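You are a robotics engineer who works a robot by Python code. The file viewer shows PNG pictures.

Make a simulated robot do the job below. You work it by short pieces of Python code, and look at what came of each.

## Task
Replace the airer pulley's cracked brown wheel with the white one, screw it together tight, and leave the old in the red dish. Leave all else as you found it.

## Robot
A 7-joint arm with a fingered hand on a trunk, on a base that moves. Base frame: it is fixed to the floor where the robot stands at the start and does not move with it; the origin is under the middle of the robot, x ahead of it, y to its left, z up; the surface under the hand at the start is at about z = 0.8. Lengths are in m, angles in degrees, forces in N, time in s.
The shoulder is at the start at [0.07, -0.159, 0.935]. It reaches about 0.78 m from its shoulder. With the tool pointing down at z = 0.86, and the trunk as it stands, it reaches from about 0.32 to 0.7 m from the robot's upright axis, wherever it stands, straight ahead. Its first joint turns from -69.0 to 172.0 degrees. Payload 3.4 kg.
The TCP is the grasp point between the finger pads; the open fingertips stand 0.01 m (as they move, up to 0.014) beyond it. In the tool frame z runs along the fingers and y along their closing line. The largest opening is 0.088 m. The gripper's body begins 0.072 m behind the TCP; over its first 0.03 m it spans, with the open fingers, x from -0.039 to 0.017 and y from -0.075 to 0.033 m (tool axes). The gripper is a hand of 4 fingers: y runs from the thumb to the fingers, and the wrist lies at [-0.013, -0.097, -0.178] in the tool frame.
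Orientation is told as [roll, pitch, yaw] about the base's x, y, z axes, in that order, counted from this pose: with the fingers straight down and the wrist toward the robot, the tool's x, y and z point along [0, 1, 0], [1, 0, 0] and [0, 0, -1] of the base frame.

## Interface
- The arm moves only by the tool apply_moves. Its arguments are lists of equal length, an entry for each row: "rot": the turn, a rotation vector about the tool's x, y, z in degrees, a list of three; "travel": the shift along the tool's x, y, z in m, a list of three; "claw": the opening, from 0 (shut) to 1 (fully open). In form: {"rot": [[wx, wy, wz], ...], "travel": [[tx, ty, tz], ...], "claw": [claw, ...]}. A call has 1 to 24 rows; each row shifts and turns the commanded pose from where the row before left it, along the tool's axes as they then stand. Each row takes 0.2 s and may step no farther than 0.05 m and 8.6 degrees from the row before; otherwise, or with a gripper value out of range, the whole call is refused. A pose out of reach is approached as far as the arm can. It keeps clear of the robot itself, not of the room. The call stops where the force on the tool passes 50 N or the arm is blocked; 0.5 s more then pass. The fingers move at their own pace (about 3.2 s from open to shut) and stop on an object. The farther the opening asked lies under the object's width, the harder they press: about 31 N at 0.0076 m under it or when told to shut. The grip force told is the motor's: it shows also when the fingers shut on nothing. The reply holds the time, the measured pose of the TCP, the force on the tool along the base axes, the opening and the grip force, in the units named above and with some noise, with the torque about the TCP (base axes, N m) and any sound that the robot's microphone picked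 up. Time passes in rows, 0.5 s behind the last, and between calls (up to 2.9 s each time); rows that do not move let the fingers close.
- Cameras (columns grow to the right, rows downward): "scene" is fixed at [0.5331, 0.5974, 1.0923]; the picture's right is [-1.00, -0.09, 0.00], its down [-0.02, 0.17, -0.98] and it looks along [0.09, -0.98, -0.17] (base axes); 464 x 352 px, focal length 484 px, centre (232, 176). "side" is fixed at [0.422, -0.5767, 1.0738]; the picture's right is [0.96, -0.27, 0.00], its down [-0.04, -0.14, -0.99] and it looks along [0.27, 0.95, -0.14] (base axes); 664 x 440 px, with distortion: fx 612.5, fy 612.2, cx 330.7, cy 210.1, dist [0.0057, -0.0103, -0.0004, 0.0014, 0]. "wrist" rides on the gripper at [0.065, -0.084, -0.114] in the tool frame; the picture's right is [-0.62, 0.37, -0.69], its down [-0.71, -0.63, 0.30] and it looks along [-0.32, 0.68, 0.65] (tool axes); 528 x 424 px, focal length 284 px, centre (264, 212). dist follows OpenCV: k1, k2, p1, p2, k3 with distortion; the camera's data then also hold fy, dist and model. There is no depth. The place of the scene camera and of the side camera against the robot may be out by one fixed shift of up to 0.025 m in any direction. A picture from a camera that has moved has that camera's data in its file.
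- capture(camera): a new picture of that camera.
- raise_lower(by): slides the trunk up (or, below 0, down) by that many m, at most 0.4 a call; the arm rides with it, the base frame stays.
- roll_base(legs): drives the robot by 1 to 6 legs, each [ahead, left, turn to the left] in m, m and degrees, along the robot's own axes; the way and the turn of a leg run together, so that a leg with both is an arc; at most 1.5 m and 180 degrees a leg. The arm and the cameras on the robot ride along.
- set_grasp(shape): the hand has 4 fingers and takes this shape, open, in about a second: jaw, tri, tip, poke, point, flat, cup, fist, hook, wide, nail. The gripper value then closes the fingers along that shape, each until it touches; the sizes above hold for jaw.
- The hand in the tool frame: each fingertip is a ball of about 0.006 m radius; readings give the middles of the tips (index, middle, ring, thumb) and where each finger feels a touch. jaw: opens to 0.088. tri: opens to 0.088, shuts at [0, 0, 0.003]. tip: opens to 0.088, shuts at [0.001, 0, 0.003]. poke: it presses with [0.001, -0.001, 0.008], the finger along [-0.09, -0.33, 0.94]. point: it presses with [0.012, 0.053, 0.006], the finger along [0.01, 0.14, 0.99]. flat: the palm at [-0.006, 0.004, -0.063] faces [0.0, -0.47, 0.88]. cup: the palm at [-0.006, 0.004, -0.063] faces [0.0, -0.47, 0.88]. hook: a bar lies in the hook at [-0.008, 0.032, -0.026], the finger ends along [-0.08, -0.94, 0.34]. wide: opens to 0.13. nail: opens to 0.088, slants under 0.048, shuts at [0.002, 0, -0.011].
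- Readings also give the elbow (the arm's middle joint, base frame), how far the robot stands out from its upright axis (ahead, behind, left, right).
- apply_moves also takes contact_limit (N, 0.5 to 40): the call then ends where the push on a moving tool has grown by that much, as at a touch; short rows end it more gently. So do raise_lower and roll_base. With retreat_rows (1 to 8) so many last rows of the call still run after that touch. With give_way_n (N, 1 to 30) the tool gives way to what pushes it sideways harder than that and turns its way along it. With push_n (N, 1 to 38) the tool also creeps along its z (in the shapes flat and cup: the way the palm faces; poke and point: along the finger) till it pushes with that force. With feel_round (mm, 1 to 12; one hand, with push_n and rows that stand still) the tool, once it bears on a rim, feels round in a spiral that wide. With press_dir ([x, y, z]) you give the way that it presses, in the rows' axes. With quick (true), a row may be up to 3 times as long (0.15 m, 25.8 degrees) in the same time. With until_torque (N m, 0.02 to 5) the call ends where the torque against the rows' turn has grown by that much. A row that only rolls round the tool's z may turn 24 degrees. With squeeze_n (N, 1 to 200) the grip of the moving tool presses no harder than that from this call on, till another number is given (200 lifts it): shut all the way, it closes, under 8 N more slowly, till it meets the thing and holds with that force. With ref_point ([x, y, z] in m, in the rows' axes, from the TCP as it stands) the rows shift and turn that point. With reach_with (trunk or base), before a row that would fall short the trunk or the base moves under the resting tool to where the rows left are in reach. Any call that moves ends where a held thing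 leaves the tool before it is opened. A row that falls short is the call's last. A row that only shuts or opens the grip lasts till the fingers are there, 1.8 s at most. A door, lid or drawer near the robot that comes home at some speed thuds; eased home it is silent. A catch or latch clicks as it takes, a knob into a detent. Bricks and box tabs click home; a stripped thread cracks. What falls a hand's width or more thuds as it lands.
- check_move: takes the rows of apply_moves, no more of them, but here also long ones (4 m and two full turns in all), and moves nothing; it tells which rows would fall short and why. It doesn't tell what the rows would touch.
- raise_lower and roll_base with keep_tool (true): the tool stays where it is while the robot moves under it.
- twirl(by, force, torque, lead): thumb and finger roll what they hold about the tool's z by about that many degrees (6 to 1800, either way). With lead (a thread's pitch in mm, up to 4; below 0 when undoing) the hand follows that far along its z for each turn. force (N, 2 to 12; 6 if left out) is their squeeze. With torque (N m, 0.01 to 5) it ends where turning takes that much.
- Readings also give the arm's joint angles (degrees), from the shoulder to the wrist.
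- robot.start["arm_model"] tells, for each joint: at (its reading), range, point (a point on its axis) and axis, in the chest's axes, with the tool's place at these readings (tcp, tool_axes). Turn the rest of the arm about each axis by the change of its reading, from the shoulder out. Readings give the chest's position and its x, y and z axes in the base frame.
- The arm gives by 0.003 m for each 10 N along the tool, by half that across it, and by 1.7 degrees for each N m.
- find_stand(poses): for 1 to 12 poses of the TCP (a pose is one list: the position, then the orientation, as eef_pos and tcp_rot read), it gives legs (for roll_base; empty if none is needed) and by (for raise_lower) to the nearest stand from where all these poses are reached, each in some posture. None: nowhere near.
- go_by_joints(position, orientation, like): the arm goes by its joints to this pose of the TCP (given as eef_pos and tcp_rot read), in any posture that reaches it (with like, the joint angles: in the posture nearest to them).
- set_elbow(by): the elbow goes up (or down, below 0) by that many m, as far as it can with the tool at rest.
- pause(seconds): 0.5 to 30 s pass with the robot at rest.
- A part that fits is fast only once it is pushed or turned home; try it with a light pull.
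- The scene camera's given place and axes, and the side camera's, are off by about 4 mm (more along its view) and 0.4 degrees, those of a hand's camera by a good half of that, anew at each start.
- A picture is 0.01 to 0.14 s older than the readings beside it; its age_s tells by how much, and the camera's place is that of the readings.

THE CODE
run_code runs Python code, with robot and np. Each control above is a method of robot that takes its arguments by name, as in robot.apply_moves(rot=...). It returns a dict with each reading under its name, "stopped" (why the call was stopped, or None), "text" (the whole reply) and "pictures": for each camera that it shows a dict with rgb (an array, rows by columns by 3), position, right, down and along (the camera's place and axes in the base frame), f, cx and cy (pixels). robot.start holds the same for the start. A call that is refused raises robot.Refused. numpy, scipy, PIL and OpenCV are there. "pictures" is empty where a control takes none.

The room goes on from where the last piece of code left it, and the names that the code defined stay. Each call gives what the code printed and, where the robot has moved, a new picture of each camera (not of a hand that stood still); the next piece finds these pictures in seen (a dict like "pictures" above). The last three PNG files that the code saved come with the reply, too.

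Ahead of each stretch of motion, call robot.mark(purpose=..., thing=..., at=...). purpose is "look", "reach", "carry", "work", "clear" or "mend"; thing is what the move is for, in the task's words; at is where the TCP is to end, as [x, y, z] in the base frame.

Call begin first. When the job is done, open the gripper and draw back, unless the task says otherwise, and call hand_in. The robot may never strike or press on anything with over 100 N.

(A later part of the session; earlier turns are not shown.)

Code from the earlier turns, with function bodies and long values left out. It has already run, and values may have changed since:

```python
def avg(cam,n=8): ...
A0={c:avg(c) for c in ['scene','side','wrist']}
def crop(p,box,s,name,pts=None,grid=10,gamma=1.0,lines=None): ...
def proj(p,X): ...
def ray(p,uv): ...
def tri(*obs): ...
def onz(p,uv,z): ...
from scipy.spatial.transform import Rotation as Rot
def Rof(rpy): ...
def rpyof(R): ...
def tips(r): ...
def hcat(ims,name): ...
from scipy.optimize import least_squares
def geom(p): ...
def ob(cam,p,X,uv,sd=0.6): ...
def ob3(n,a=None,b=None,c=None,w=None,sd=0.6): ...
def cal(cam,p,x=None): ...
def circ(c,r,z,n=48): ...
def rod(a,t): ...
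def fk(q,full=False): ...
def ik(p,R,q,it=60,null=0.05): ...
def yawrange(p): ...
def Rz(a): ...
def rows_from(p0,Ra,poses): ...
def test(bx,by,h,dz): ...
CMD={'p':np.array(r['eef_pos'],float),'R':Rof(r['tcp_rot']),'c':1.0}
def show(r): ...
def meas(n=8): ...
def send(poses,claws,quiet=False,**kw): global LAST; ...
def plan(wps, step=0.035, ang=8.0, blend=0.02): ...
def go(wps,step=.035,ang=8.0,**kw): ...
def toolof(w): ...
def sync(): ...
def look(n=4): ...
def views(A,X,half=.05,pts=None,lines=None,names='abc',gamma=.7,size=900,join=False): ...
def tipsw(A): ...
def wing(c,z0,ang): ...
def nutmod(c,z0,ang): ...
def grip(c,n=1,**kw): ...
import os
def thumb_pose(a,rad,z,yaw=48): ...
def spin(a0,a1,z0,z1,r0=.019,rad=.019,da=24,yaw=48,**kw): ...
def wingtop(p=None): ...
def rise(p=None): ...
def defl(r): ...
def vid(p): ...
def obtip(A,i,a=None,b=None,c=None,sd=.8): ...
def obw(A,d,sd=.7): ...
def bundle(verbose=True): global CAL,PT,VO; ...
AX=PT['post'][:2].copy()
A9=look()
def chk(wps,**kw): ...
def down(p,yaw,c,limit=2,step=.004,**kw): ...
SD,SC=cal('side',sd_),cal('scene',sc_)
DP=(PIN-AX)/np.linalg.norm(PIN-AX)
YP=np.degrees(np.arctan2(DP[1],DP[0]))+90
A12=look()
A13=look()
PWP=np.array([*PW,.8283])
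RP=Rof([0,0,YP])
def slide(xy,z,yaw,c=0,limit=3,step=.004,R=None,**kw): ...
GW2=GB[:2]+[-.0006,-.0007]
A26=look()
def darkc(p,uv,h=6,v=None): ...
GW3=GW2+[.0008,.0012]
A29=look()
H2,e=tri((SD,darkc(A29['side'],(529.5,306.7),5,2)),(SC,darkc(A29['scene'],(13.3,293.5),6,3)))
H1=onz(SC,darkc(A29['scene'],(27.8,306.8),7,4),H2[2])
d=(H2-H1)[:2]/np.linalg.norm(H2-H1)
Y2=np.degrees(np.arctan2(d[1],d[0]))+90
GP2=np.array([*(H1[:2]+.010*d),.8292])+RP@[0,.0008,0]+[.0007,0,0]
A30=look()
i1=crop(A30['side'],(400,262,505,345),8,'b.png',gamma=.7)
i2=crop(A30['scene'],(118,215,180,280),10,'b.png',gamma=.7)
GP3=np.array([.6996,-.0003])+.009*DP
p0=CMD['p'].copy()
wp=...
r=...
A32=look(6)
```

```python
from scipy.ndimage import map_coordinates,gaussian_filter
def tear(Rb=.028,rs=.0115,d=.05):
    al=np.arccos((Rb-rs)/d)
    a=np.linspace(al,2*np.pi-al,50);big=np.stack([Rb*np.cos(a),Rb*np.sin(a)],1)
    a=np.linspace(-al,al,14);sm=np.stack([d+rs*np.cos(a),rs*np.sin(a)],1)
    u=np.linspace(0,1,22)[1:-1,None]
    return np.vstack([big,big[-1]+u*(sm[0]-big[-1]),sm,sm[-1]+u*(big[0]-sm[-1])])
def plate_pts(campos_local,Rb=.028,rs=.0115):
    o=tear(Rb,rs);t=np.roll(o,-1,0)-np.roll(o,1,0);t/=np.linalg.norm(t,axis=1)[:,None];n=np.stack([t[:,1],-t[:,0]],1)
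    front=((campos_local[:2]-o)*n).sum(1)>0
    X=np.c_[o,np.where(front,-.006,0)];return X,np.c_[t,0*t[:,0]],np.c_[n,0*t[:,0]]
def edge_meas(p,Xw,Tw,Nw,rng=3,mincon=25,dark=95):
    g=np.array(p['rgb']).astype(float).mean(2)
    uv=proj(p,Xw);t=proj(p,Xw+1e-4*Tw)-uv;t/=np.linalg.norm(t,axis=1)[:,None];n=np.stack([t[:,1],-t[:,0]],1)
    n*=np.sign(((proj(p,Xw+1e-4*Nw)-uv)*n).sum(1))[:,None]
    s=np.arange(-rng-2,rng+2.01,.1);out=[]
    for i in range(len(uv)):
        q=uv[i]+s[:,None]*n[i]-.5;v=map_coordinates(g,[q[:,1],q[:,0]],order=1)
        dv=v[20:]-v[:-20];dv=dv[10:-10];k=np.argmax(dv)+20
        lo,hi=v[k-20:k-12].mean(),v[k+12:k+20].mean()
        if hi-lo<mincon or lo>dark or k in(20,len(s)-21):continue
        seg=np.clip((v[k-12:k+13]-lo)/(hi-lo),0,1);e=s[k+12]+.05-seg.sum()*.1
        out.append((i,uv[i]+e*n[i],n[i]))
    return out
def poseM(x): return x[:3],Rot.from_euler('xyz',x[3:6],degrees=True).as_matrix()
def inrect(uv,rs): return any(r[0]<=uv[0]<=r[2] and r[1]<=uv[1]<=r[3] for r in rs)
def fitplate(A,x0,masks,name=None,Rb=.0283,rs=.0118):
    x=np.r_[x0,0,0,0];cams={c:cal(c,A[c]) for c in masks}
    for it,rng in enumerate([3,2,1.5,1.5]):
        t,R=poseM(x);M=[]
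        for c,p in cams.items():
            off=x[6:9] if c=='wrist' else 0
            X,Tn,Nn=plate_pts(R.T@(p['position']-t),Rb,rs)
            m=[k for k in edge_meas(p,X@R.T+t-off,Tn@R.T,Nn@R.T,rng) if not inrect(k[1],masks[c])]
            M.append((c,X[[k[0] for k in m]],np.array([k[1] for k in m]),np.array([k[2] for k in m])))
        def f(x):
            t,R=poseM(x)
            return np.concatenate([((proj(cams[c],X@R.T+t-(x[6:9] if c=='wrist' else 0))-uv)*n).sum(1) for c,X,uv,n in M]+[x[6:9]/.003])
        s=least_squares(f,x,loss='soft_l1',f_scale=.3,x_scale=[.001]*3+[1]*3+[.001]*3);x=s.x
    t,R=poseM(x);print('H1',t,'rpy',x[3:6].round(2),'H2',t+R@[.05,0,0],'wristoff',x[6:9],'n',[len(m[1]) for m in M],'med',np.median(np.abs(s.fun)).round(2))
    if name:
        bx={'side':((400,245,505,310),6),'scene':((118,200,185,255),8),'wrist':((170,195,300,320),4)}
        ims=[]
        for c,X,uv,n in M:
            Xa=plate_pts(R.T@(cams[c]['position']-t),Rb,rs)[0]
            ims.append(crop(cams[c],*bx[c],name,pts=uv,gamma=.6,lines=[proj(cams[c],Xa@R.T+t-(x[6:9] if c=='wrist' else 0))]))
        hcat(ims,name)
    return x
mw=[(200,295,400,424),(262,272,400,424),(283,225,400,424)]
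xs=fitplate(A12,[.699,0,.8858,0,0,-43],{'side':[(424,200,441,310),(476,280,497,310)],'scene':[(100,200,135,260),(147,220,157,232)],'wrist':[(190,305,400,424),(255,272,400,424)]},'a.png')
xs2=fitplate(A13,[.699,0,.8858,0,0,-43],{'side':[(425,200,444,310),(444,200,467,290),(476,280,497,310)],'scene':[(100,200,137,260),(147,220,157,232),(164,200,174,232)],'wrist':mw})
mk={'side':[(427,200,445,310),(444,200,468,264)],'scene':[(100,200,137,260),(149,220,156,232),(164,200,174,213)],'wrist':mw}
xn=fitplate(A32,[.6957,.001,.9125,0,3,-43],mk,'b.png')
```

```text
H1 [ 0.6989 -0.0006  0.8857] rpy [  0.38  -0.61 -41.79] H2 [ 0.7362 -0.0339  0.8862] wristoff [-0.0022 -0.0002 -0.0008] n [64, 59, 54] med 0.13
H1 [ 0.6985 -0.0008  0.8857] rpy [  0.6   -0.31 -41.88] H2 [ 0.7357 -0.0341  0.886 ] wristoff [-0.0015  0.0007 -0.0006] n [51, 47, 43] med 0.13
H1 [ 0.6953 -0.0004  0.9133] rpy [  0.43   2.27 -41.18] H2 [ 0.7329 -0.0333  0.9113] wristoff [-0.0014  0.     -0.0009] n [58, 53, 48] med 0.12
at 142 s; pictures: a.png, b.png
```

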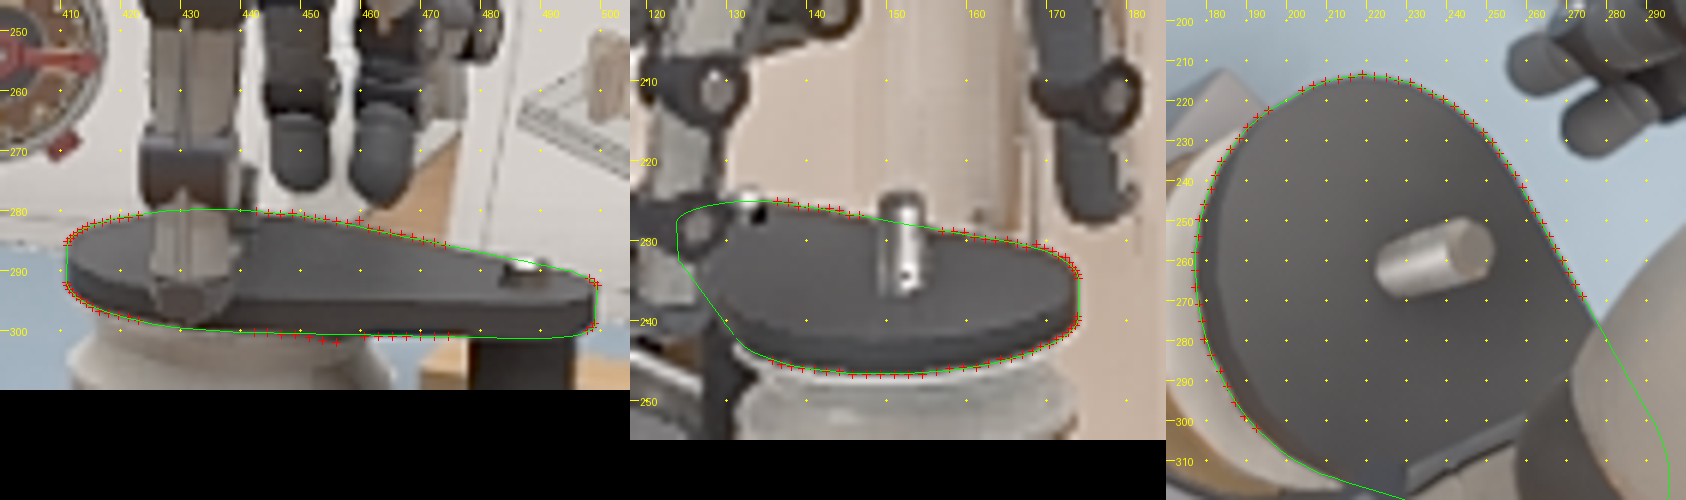

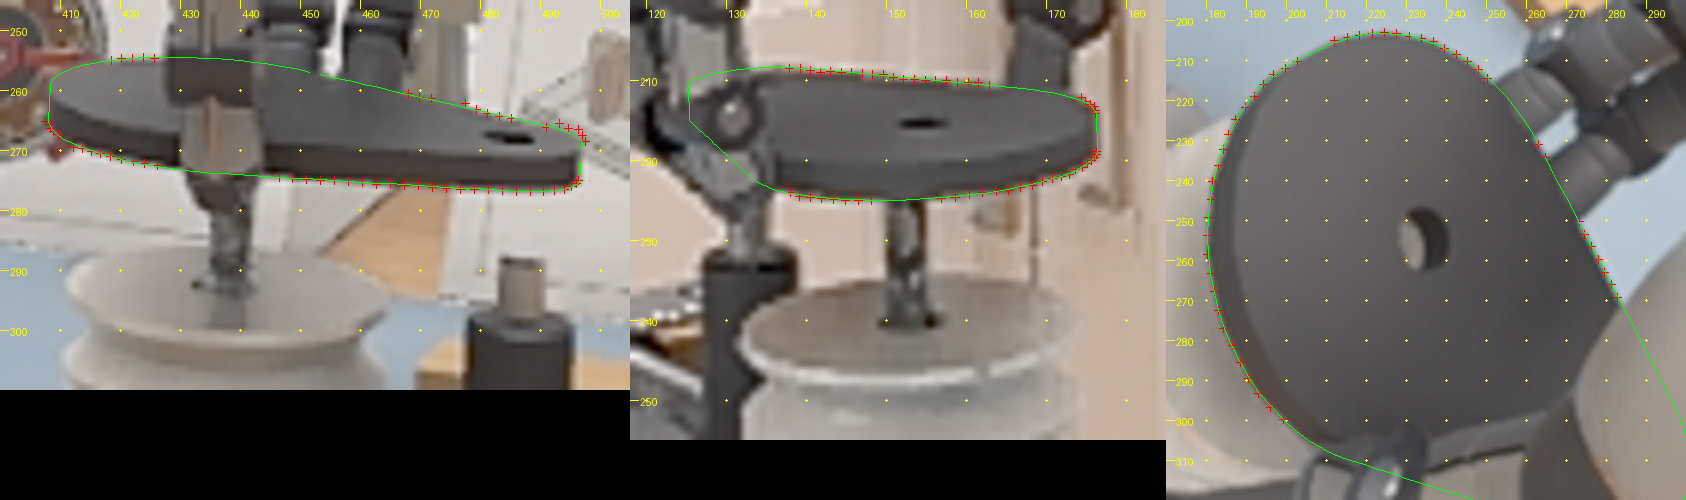

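```python
def shift(pa,pb,box):
    a=gaussian_filter(np.array(pa['rgb']).mean(2),.7);b=gaussian_filter(np.array(pb['rgb']).mean(2),.7)
    yy,xx=np.mgrid[box[1]:box[3],box[0]:box[2]];ta=a[yy,xx].ravel()
    def f(x):
        tb=map_coordinates(b,[yy+x[1],xx+x[0]],order=1).ravel();return x[2]*tb+x[3]-ta
    return least_squares(f,[.1,.1,1,0],diff_step=None,loss='soft_l1',f_scale=3).x[:2].round(2)
BX={'side':{'blockL':(394,338,412,366),'blockR':(585,345,612,402),'clamp':(520,338,565,360),'bg':(560,240,650,295)},'scene':{'blockN':(135,278,192,306),'blockF':(70,240,100,270),'bg':(250,140,350,190)}}
def drift(Aa,Ab):
    for c in BX: print(c,{k:shift(Aa[c],Ab[c],b).tolist() for k,b in BX[c].items()})
drift(A0,A12);drift(A12,A32)
```

```text
side {'blockL': [0.03, 0.7], 'blockR': [-0.23, -0.0], 'clamp': [0.02, 0.07], 'bg': [-0.0, -0.0]}
scene {'blockN': [0.77, -0.39], 'blockF': [0.05, 0.0], 'bg': [0.01, 0.0]}
side {'blockL': [-0.74, -0.15], 'blockR': [-0.66, 0.01], 'clamp': [-0.53, 0.01], 'bg': [-0.0, 0.0]}
scene {'blockN': [0.28, 0.08], 'blockF': [0.25, 0.0], 'bg': [-0.01, -0.0]}
at 142 s; pictures: none, as the robot has not moved
```

```python
XT=np.array([.6982,-.0002,.8857,.5,-.45,-41.85])
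def correct(xn,z,XT=XT,rot=True):
    tn,Rn=poseM(xn);tt,Rt=poseM(XT);tt=tt.copy();tt[2]=z;dR=Rt@Rn.T if rot else np.eye(3)
    return tt+dR@(CMD['p']-tn),dR@CMD['R']
p,R=correct(xn,.9085);print(p,rpyof(R))
r=go([(p,rpyof(R),0)],step=.004)
A33=look(6)
mk={'side':[(429,200,447,310),(444,200,470,268)],'scene':[(100,200,137,260),(149,220,156,232),(162,200,172,216)],'wrist':mw}
xn=fitplate(A33,[.6982,-.0002,.9085,.5,-.4,-41.85],mk,'b.png')
```

```text
[ 0.709  -0.0063  0.9083] [-2.7185 -0.154  46.3392]
t=142.9; stopped=None; eef_pos=[0.7085, -0.0059, 0.9079]; tcp_rot=[-2.6, -0.2, 46.2]; wrist_force=[-0.4, -0.3, -1.7]; torque=[0.04, 0.01, -0.03]; finger_gap=0.0461; gripper_force=11.6; fingertips=[[0.0085, 0.031, 0.0033], [-0.0069, 0.026, 0.003], [-0.0218, -0.0035, -0.0552], [-0.0004, -0.0319, 0.0026]]; joint angles=[154.8, 43.3, 5.8, 118.1, 81.4, 20.5, -127.8]; touch=[[0.0089, 0.0262, 0.0033], [-0.006, 0.0222, 0.003], None, [0.0004, -0.0273, 0.0022]]; joints allow a turn about the tool's z of=[360.0, 0.0]
cmd [ 0.709  -0.0063  0.9083] [-2.72 -0.15 46.34] cam-tool [ 0.7082 -0.0063  0.9079] [-2.54 -0.23 46.21] eef [0.7085, -0.0059, 0.9079]
H1 [0.6978 0.0008 0.9082] rpy [  0.3   -0.19 -41.96] H2 [ 0.735  -0.0326  0.9084] wristoff [-0.0011  0.0007 -0.0012] n [62, 50, 47] med 0.11
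at 143 s; pictures: scene, wrist, side, b.png
```

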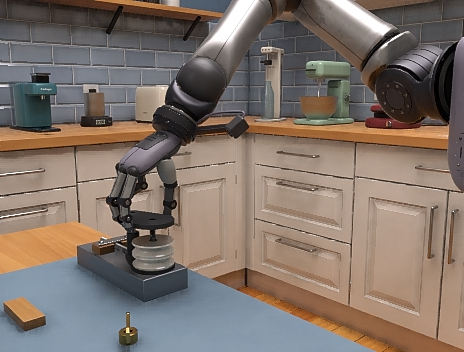

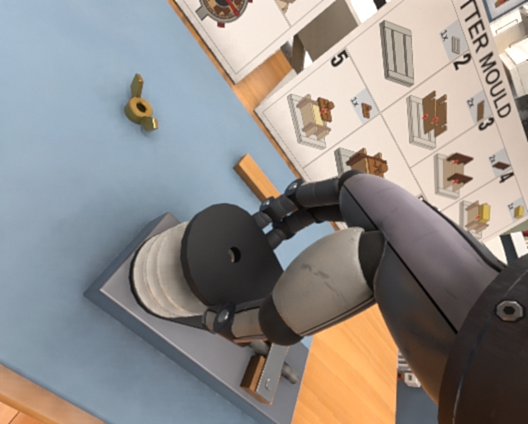

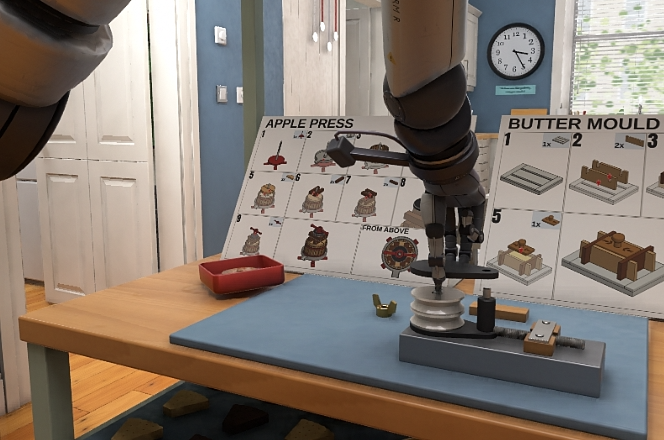

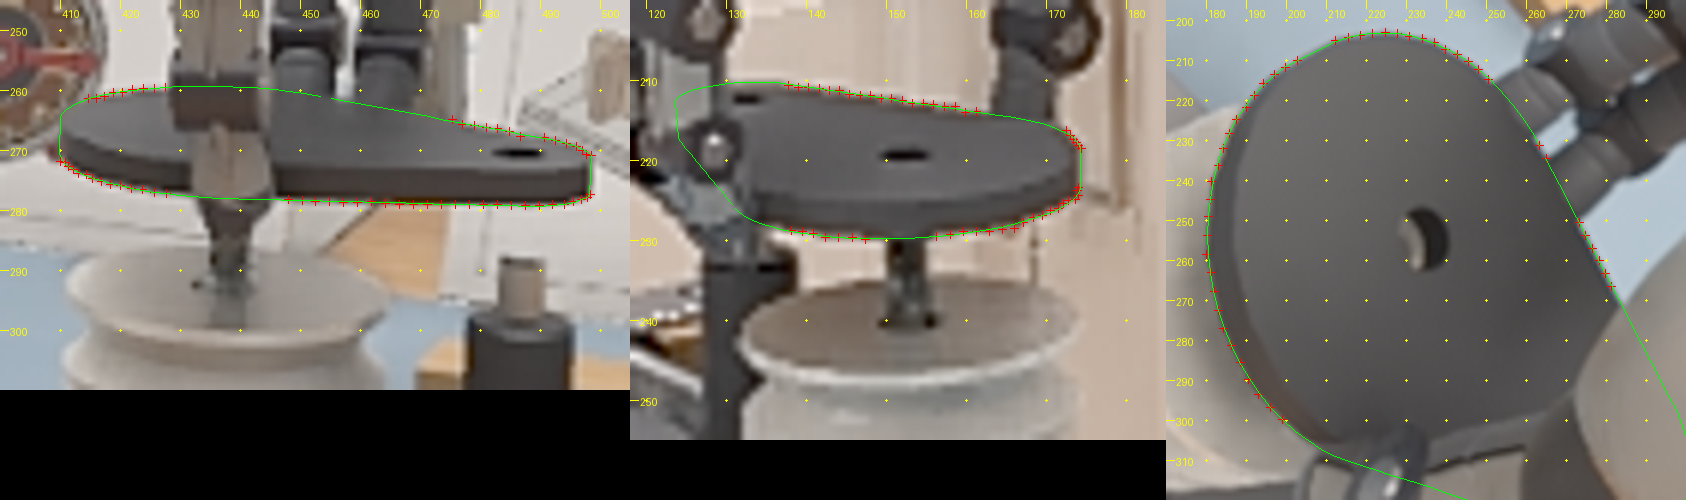

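```python
RPL=CMD['R'].copy();XYP=CMD['p'][:2]+[.0003,-.0007]
r=slide(XYP,.8838,None,R=RPL,limit=3,step=.002)
A34=look(6)
views(A34,[.713,-.012,.89],size=620,half=.055,gamma=.55,join=True)
```

```text
t=146.5; stopped=stopped in row 14: the force on the tool changed by as much as was asked; the commanded pose now lies on the row's line, as far along as the tool got; eef_pos=[0.7085, -0.0064, 0.8848]; tcp_rot=[-2.6, -0.2, 46.1]; wrist_force=[1.0, -1.1, 0.3]; torque=[-0.01, 0.04, 0.02]; finger_gap=0.0461; gripper_force=12.1; fingertips=[[0.0085, 0.031, 0.0033], [-0.0069, 0.026, 0.003], [-0.0218, -0.0035, -0.0552], [0.0012, -0.032, 0.0036]]; joint angles=[150.5, 45.3, 7.1, 117.8, 71.4, 20.7, -120.2]; touch=[[0.01, 0.025, 0.0027], [-0.006, 0.0221, 0.0032], None, [0.0008, -0.028, 0.0029]]; joints allow a turn about the tool's z of=[360.0, 0.0]; stopped in row 14=the force on the tool changed by as much as was asked; the commanded pose now lies on the row's line, as far along as the tool got
cmd [ 0.7093 -0.007   0.8856] [-2.72 -0.15 46.34] cam-tool [ 0.7093 -0.0073  0.8857] [-2.6  -0.22 46.05] eef [0.7085, -0.0064, 0.8848]
at 146 s; pictures: scene, wrist, side, a.png
```

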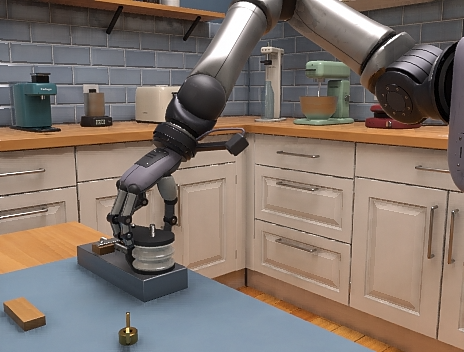

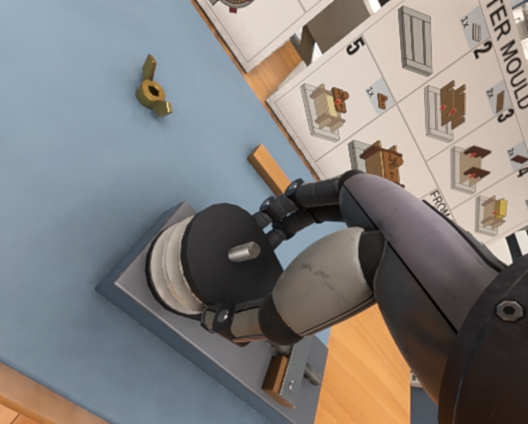

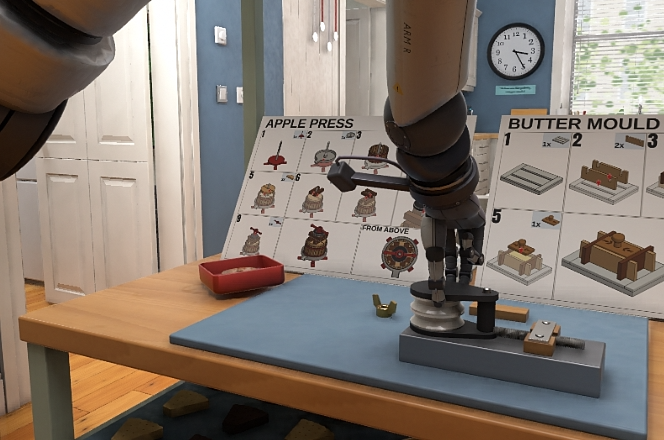

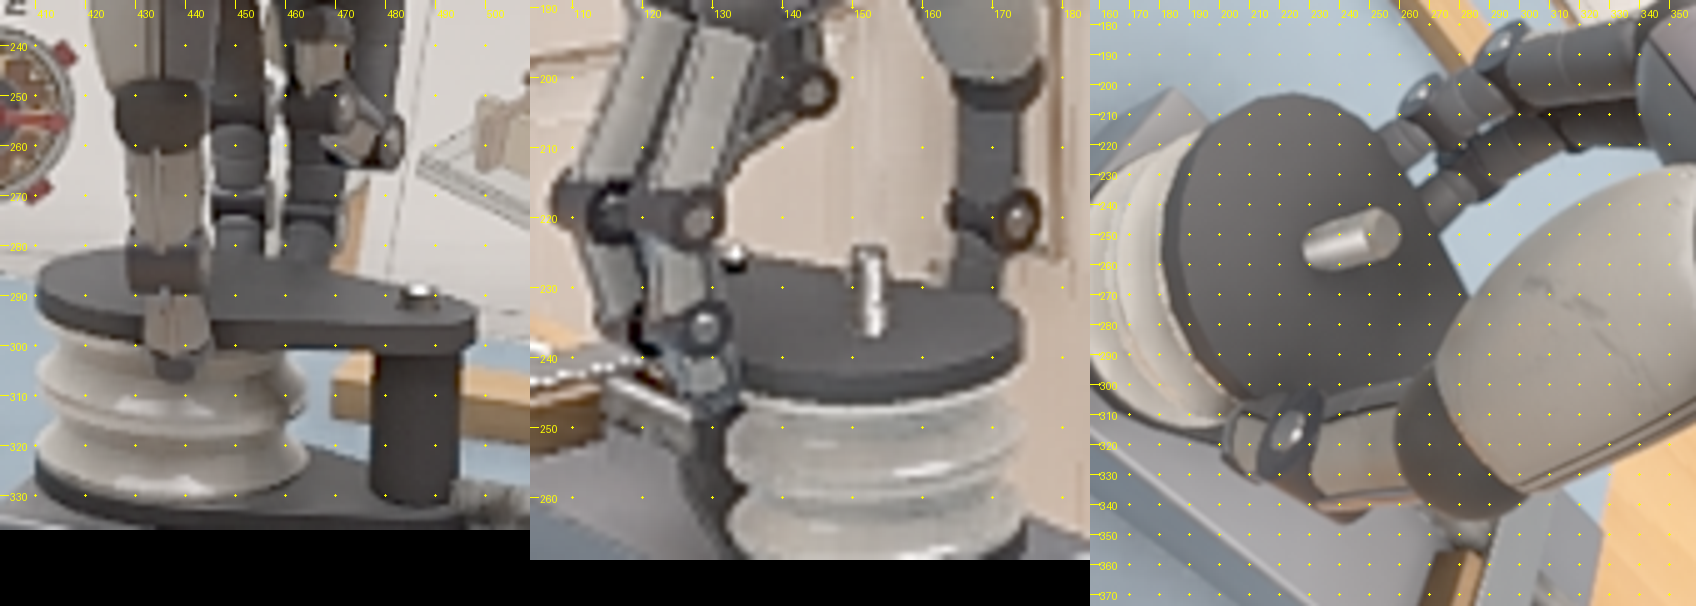

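```python
NC,e=tri((SD,(385.7,306.3)),(SC,(128,330.3)),(cal('wrist',A26['wrist']),(185,90.5)));print(NC,e)
YN=24;RN=Rof([0,0,YN])
GN2=np.array([*NC[:2],.8228])+RN@[0,.0005,0]+[.0007,0,0]
robot.mark(purpose="clear",thing="the pulley's top plate",at=[*XYP,.915])
p0=CMD['p'].copy()
r=send([(p0,CMD['R'])]*3,[.068/.088]*3,quiet=True)
robot.mark(purpose="reach",thing="the pulley's wing nut",at=GN2.tolist())
wp=[((*p0[:2],.912),46,.068,.014),((p0[0]-.002,p0[1]+.02,.922),42,.062),((.698,.09,.905),32,.045),(GN2+[0,0,.035],YN,.034,.028),(GN2+[0,0,.007],YN,.032,.012),(GN2,YN,.032,.005)]
if chk(wp): r=go(wp)
A35=look(6)
views(A35,[*GN2[:2],.825],size=560,half=.04,join=True,pts=np.vstack([tipsw(A35),NC]))
i1=crop(A35['side'],(400,262,505,345),8,'b.png',gamma=.7);i2=crop(A35['scene'],(118,215,180,280),10,'b.png',gamma=.7);hcat([i1,i2],'b.png')
drift(A32,A34)
```

```text
[0.6925 0.1381 0.8241] [array([-0.5,  0.1]), array([-0.8, -0.5]), array([-0.6,  0.4])]
every row is in reach
t=150.8; stopped=None; eef_pos=[0.6928, 0.1396, 0.8221]; tcp_rot=[0.1, 0.1, 24.2]; wrist_force=[-0.5, -0.2, 1.1]; torque=[-0.01, -0.01, -0.04]; finger_gap=0.0317; gripper_force=0.1; fingertips=[[0.008, 0.0217, 0.0025], [-0.007, 0.0226, 0.0031], [-0.0208, -0.0059, -0.0462], [0.0001, -0.0225, 0.003]]; joint angles=[123.8, 15.3, 25.2, 99.8, 66.7, 33.7, -71.4]; joints allow a turn about the tool's z of=[120.0, -140.0]
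cmd [0.6936 0.1383 0.8228] [ 0.  0. 24.] cam-tool [0.6922 0.1394 0.8218] [ 0.08  0.05 24.11] eef [0.6928, 0.1396, 0.8221]
side {'blockL': [-0.01, 0.11], 'blockR': [-0.04, 0.1], 'clamp': [-0.15, 0.12], 'bg': [-0.0, -0.0]}
scene {'blockN': [0.15, 0.03], 'blockF': [-0.01, 0.09], 'bg': [0.0, 0.0]}
at 151 s; pictures: scene, wrist, side, a.png, b.png
```

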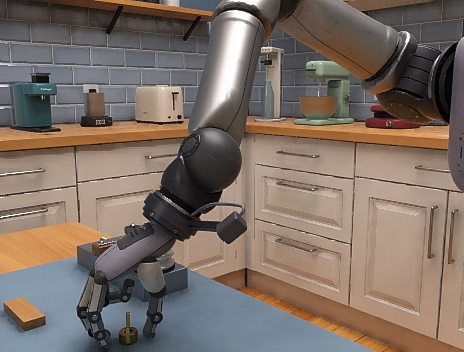

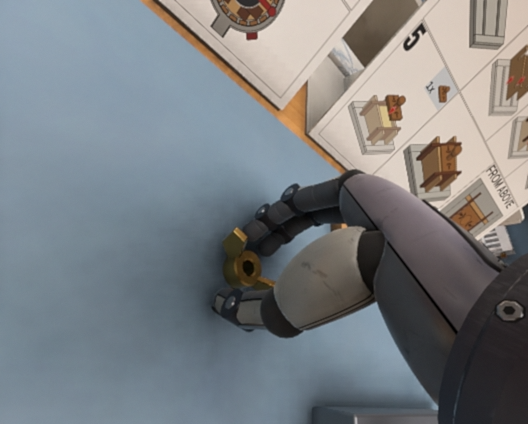

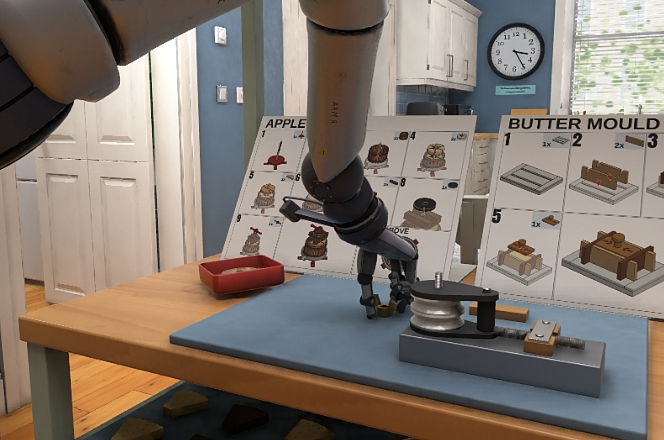

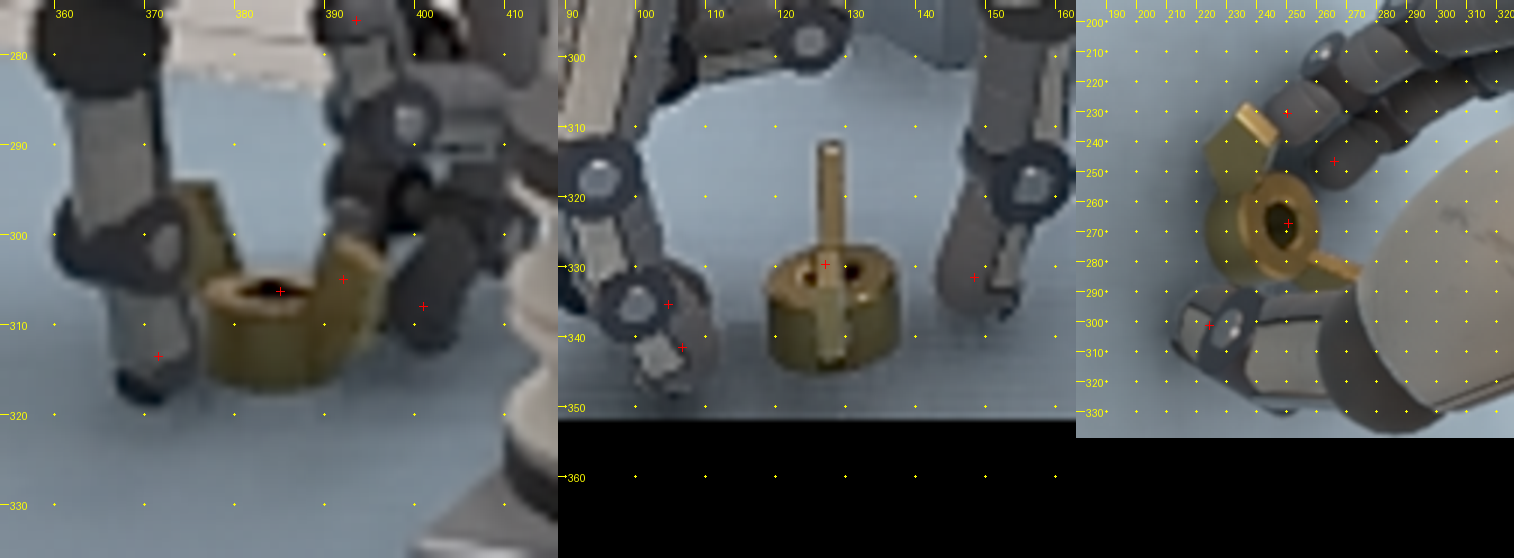

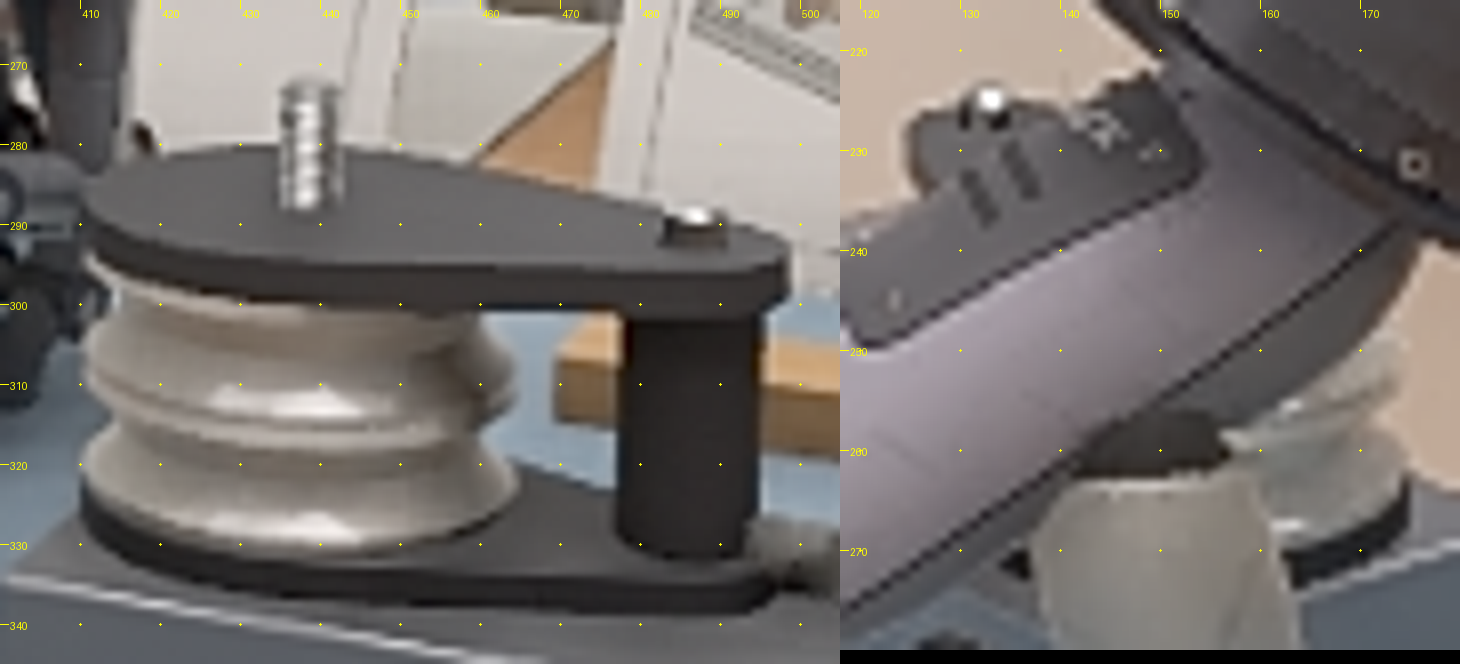

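```python
r=send([(GN2+RN@[0,-.0006,0],CMD['R'])]*2,[.028/.088,0],squeeze_n=7)
GN3=np.array([.6992,.0003])
robot.mark(purpose="carry",thing="the pulley's wing nut",at=[*GN3,.902])
p0=CMD['p'].copy()
wp=[(p0+[0,0,.025],YN,0,.012),((.697,.095,.90),32,0),((GN3[0],GN3[1]+.03,.924),42,0),((*GN3,.92),45,0,.016),((*GN3,.9145),45,0,.005)]
if .008<r['finger_gap']<.02 and chk(wp): r=go(wp,step=.028)
A36=look(6)
views(A36,[*AX,.91],size=620,half=.03,gamma=.6,join=True);os.rename('a.png','b.png')
views(A9,[*AX,.90],size=620,half=.03,gamma=.6,join=True)
```

```text
t=152.7; stopped=None; eef_pos=[0.6924, 0.1392, 0.8222]; tcp_rot=[0.1, 0.1, 24.2]; wrist_force=[0.5, -0.5, -0.7]; torque=[0.0, -0.04, -0.03]; finger_gap=0.0148; gripper_force=6.8; fingertips=[[0.0068, 0.0131, 0.0029], [-0.0072, 0.0128, 0.0028], [-0.0205, -0.0056, -0.0507], [-0.0001, -0.0135, 0.0015]]; joint angles=[123.8, 15.3, 25.1, 99.9, 66.5, 33.7, -71.3]; touch=[[0.0062, 0.0098, 0.0032], [-0.0053, 0.0096, 0.0031], None, [0.0006, -0.0097, 0.0021]]; joints allow a turn about the tool's z of=[120.0, -140.0]
every row is in reach
t=155.3; stopped=None; eef_pos=[0.6979, 0.0016, 0.9146]; tcp_rot=[0.1, -0.1, 44.9]; wrist_force=[-1.1, -0.3, -0.2]; torque=[0.02, 0.0, -0.03]; finger_gap=0.0158; gripper_force=7.5; fingertips=[[0.0068, 0.0131, 0.0029], [-0.0072, 0.0128, 0.0028], [-0.0209, -0.0039, -0.0551], [-0.0001, -0.0135, 0.0015]]; joint angles=[156.3, 40.2, 4.5, 119.0, 86.0, 17.7, -127.0]; touch=[[0.0059, 0.0087, 0.0026], [-0.0052, 0.0095, 0.0041], None, [0.0013, -0.0085, 0.001]]; joints allow a turn about the tool's z of=[0.0, 0.0]
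cmd [0.6992 0.0003 0.9145] [ 0.  0. 45.] cam-tool [ 0.6989 -0.0002  0.9134] [ 0.15 -0.09 44.91] eef [0.6979, 0.0016, 0.9146]
at 155 s; pictures: scene, wrist, side, b.png, a.png
```

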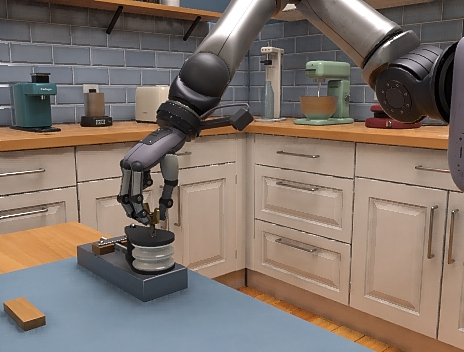

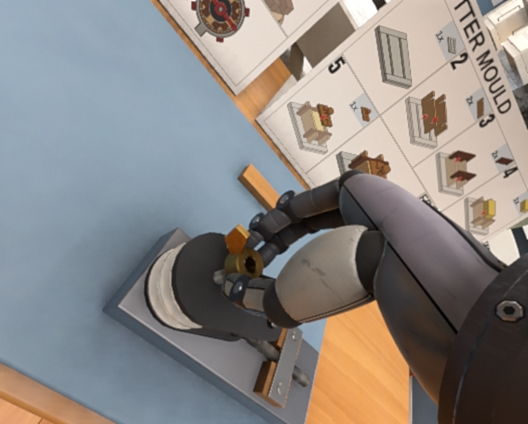

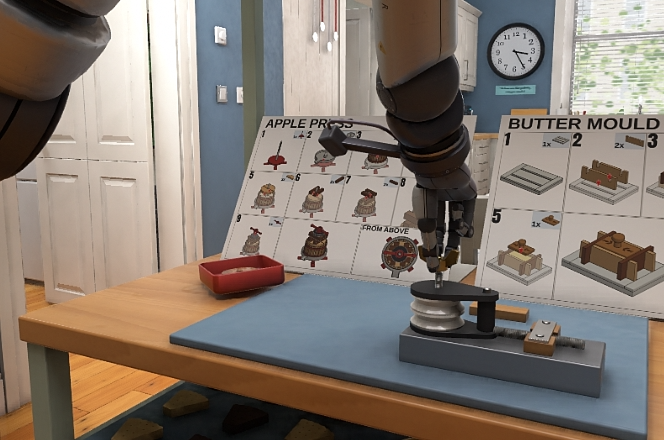

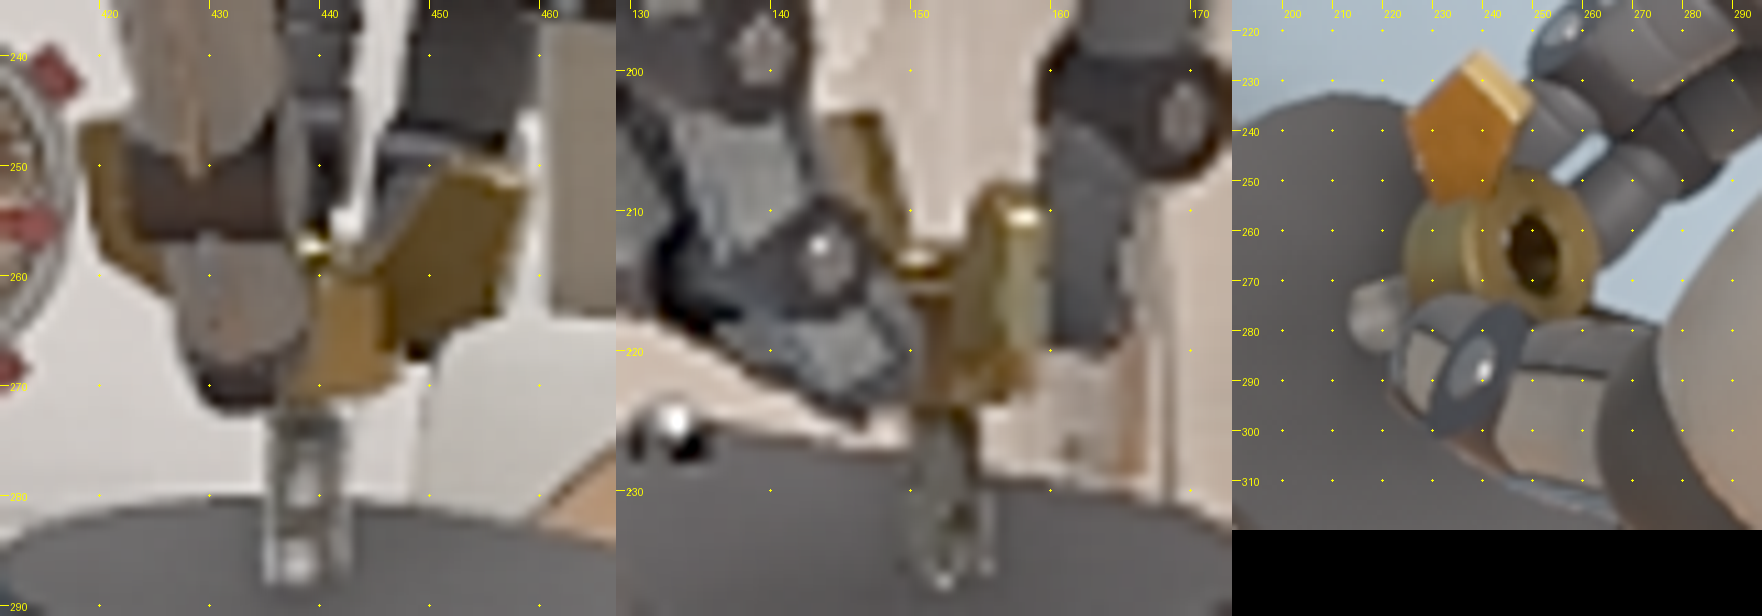

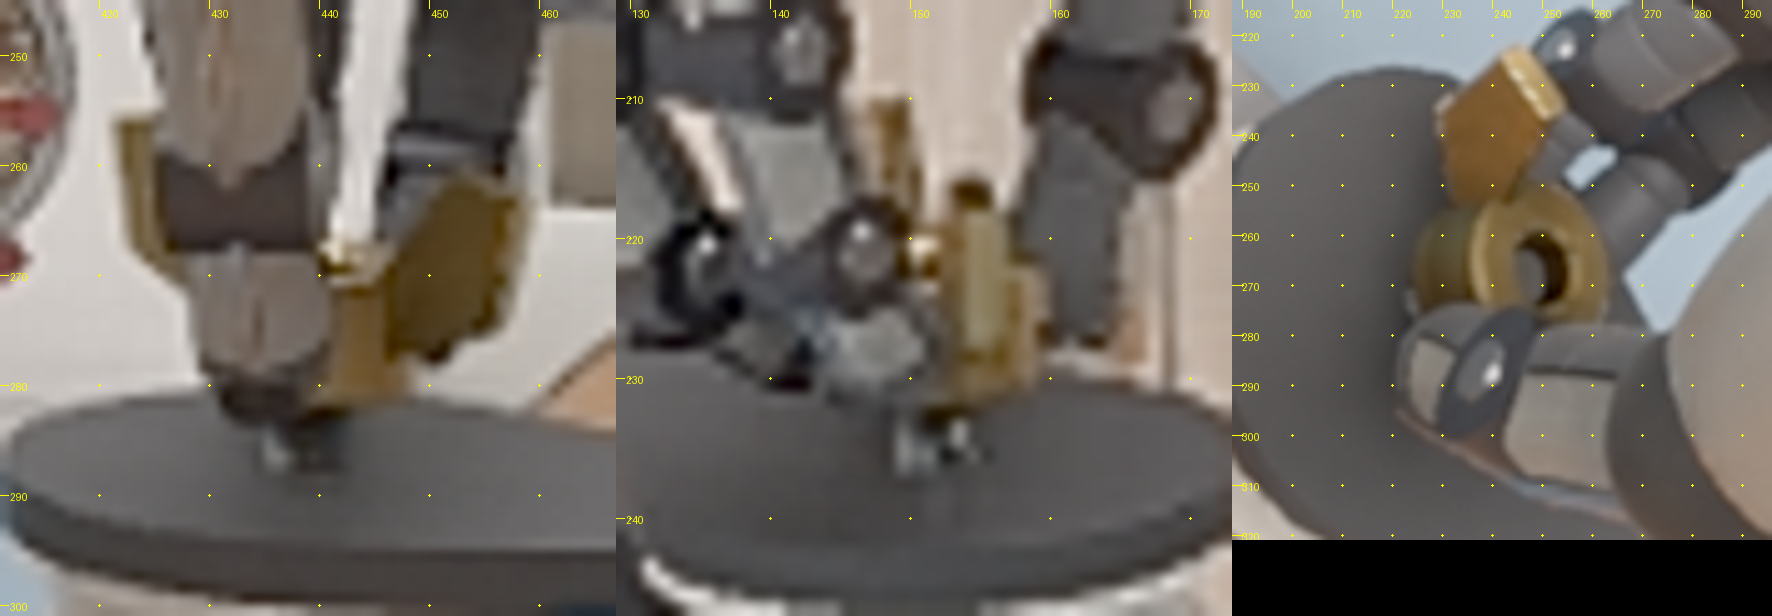

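```python
def relw(A,uv,z):
    mk={'side':[(426,200,447,292),(476,280,497,310)],'scene':[(100,200,168,233),(120,230,131,260)],'wrist':[(214,215,400,316),(255,272,400,424),(220,316,400,424)]}
    x=fitplate(A,[.6985,-.0004,.8857,.5,-.4,-41.85],mk,'a.png')
    w=dict(cal('wrist',A['wrist']));w['position']=w['position']+x[6:9]
    return onz(w,uv,z)-x[:3],x
print(relw(A9,(249.8,266.5),.9037)[0]);dd,xpl=relw(A36,(250.2,264.7),.9148);print(dd)
```

```text
H1 [ 0.6989 -0.0006  0.8857] rpy [  0.33  -0.67 -42.12] H2 [ 0.736  -0.0341  0.8863] wristoff [-0.0015  0.0002 -0.0009] n [68, 46, 32] med 0.12
[0.0007 0.0003 0.018 ]
H1 [ 0.6983 -0.0005  0.8857] rpy [  0.47  -0.65 -42.5 ] H2 [ 0.7352 -0.0343  0.8863] wristoff [-0.0016  0.0014 -0.0005] n [70, 45, 35] med 0.11
[-0.0002  0.0023  0.0291]
at 155 s; pictures: a.png
```

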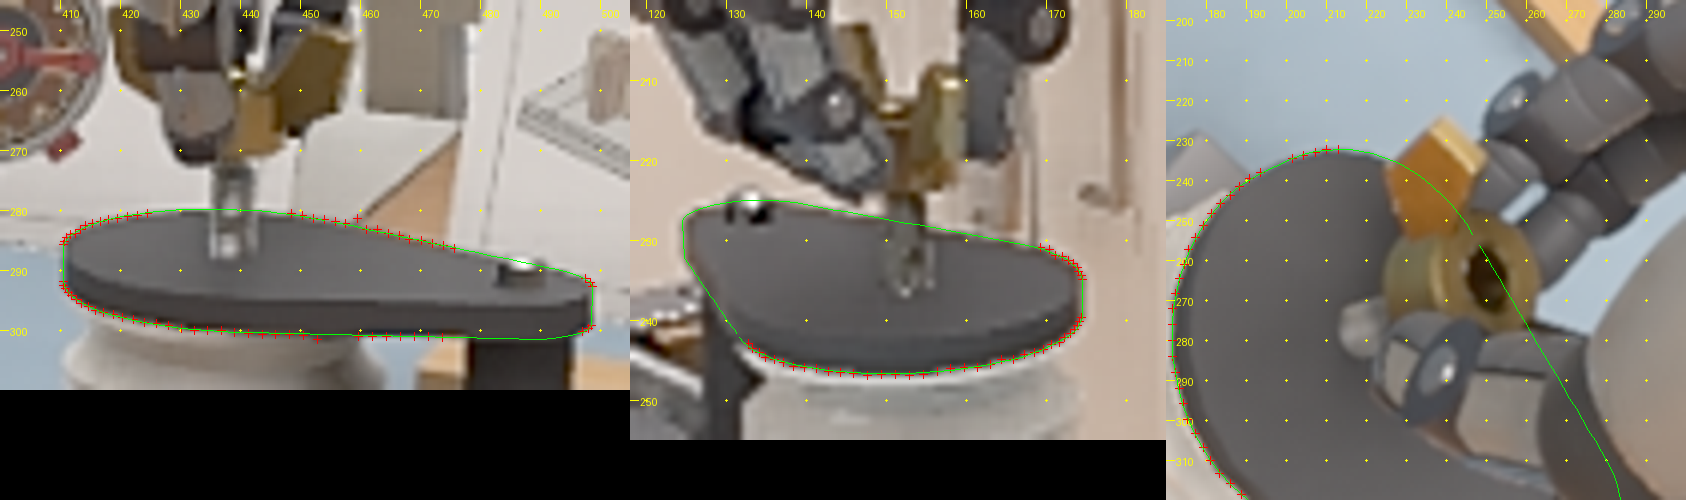

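```python
GN4=GN3+[.0003,-.0019]
r=slide(GN4,.9005,45,limit=2.5,step=.0015)
A37=look(6)
views(A37,[*AX,.90],size=620,half=.03,gamma=.6,join=True)
```

```text
t=158.1; stopped=stopped in row 11: the force on the tool changed by as much as was asked; the commanded pose now lies on the row's line, as far along as the tool got; eef_pos=[0.6974, -0.0013, 0.9035]; tcp_rot=[0.1, -0.1, 44.9]; wrist_force=[0.0, -1.1, 0.6]; torque=[0.0, 0.0, -0.01]; finger_gap=0.0137; gripper_force=7.3; fingertips=[[0.0088, 0.0125, 0.0029], [-0.0072, 0.0128, 0.0028], [-0.0209, -0.0039, -0.0551], [0.0004, -0.0127, 0.0028]]; joint angles=[154.7, 40.8, 4.3, 119.2, 80.3, 17.1, -122.2]; touch=[[0.005, 0.0086, 0.0021], [-0.0049, 0.009, 0.0035], None, [0.0022, -0.0093, 0.002]]; joints allow a turn about the tool's z of=[360.0, 0.0]; stopped in row 11=the force on the tool changed by as much as was asked; the commanded pose now lies on the row's line, as far along as the tool got
cmd [ 0.6995 -0.0016  0.9037] [ 0.  0. 45.] cam-tool [ 0.6991 -0.0022  0.9028] [ 0.08 -0.14 44.83] eef [0.6974, -0.0013, 0.9035]
at 158 s; pictures: scene, wrist, side, a.png
```

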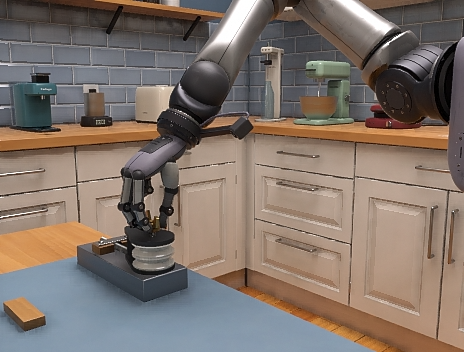

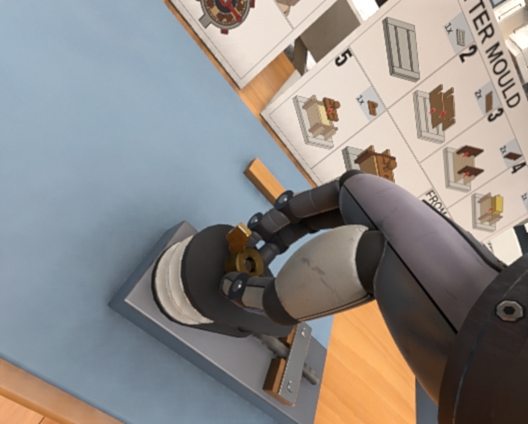

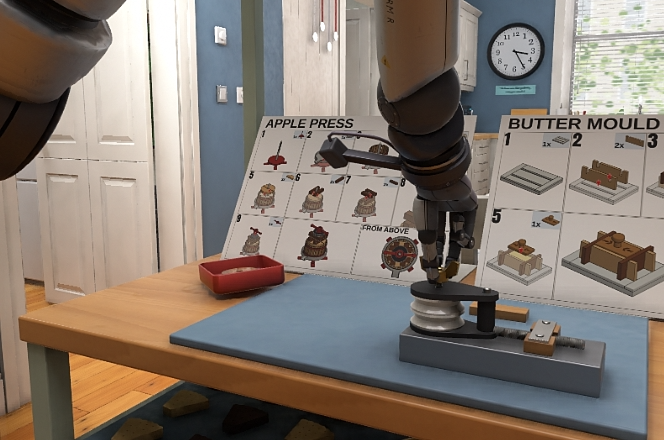

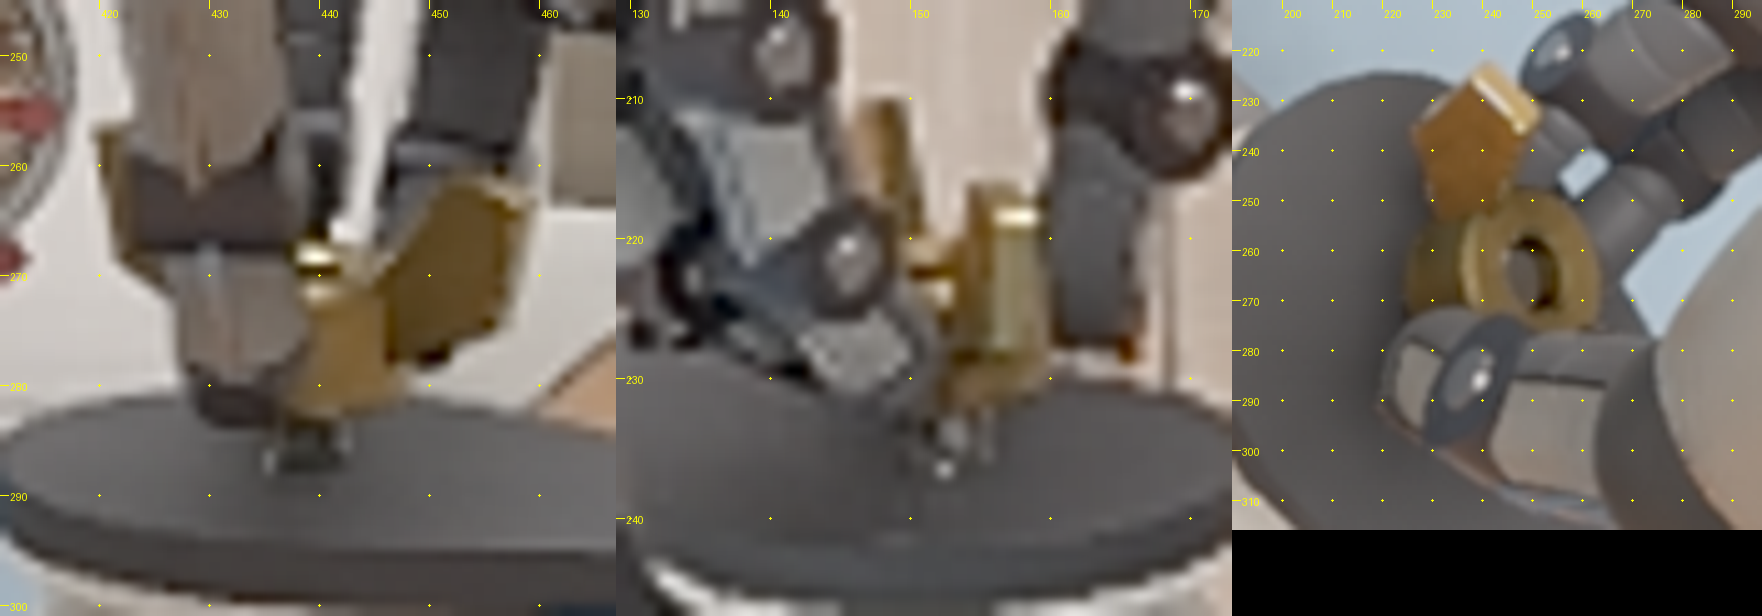

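```python
robot.mark(purpose="work",thing="screw the pulley's wing nut on",at=[*AX,.903])
ct=np.array([.0006,.0012,0]);c0=CMD['p']+CMD['R']@ct
n=22;ps=[]
for k in range(1,n+1):
    u=k/n;R=Rof([0,0,45-180*u]);ps.append((c0+u*np.array([-.002,-.0005,-.0006])-R@ct,R))
rot,tr=rows_from(CMD['p'],CMD['R'],ps);t=robot.check_move(rot=rot,travel=tr,claw=[0]*n)['text'];print(t)
if t.startswith('every'):
    r=send(ps,[0]*n,push_n=3,until_torque=.2);print(r['text'][-300:])
A38=look(6)
views(A38,[*AX,.90],size=620,half=.035,gamma=.6,join=True)
```

```text
every row is in reach
fingertips at the last pose, as now bent (base frame): [[0.695, -0.013, 0.9], [0.684, -0.003, 0.9], [0.685, 0.019, 0.958], [0.707, 0.009, 0.901]]
t=163.1; stopped=None; eef_pos=[0.6979, 0.0017, 0.9012]; tcp_rot=[0.3, -0.2, -135.0]; wrist_force=[5.4, -1.6, 0.6]; torque=[0.04, -0.03, 0.06]; finger_gap=0.0125; gripper_force=7.0; fingertips=[[0.0088, 0.0125, 0.0029], [-0.0075, 0.0128, 0.0022], [-0.0209, -0.0039, -0.0551], [0.0008, -0.0128, 0.0029]]; joint angles=[118.8, 19.1, 25.6, 64.1, 146.8, 100.3, 4.4]; touch=[[0.0062, 0.009, 0.0032], [-0.0049, 0.0084, 0.0035], None, [-0.0002, -0.0081, 0.0029]]; joints allow a turn about the tool's z of=[180.0, -180.0]
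out the tool's z of: [180.0, -180.0]
trunk travel left (down, up): [-0.707, 0.133]
robot x, y, heading: [0.1687, -0.0961, 34.8]
stands out: [0.642, 0.241, 0.262, 0.309]
chest position: [0.1725, -0.1004, 1.084]
chest axes: [[0.8207, 0.5714, -0.0016], [-0.5714, 0.8207, 0.0019], [0.0024, -0.0007, 1.0]]
cmd [0.6983 0.0004 0.9031] [   0.    0. -135.] cam-tool [0.6993 0.0012 0.9013] [   0.39   -0.29 -135.15] eef [0.6979, 0.0017, 0.9012]
at 163 s; pictures: scene, wrist, side, a.png
```

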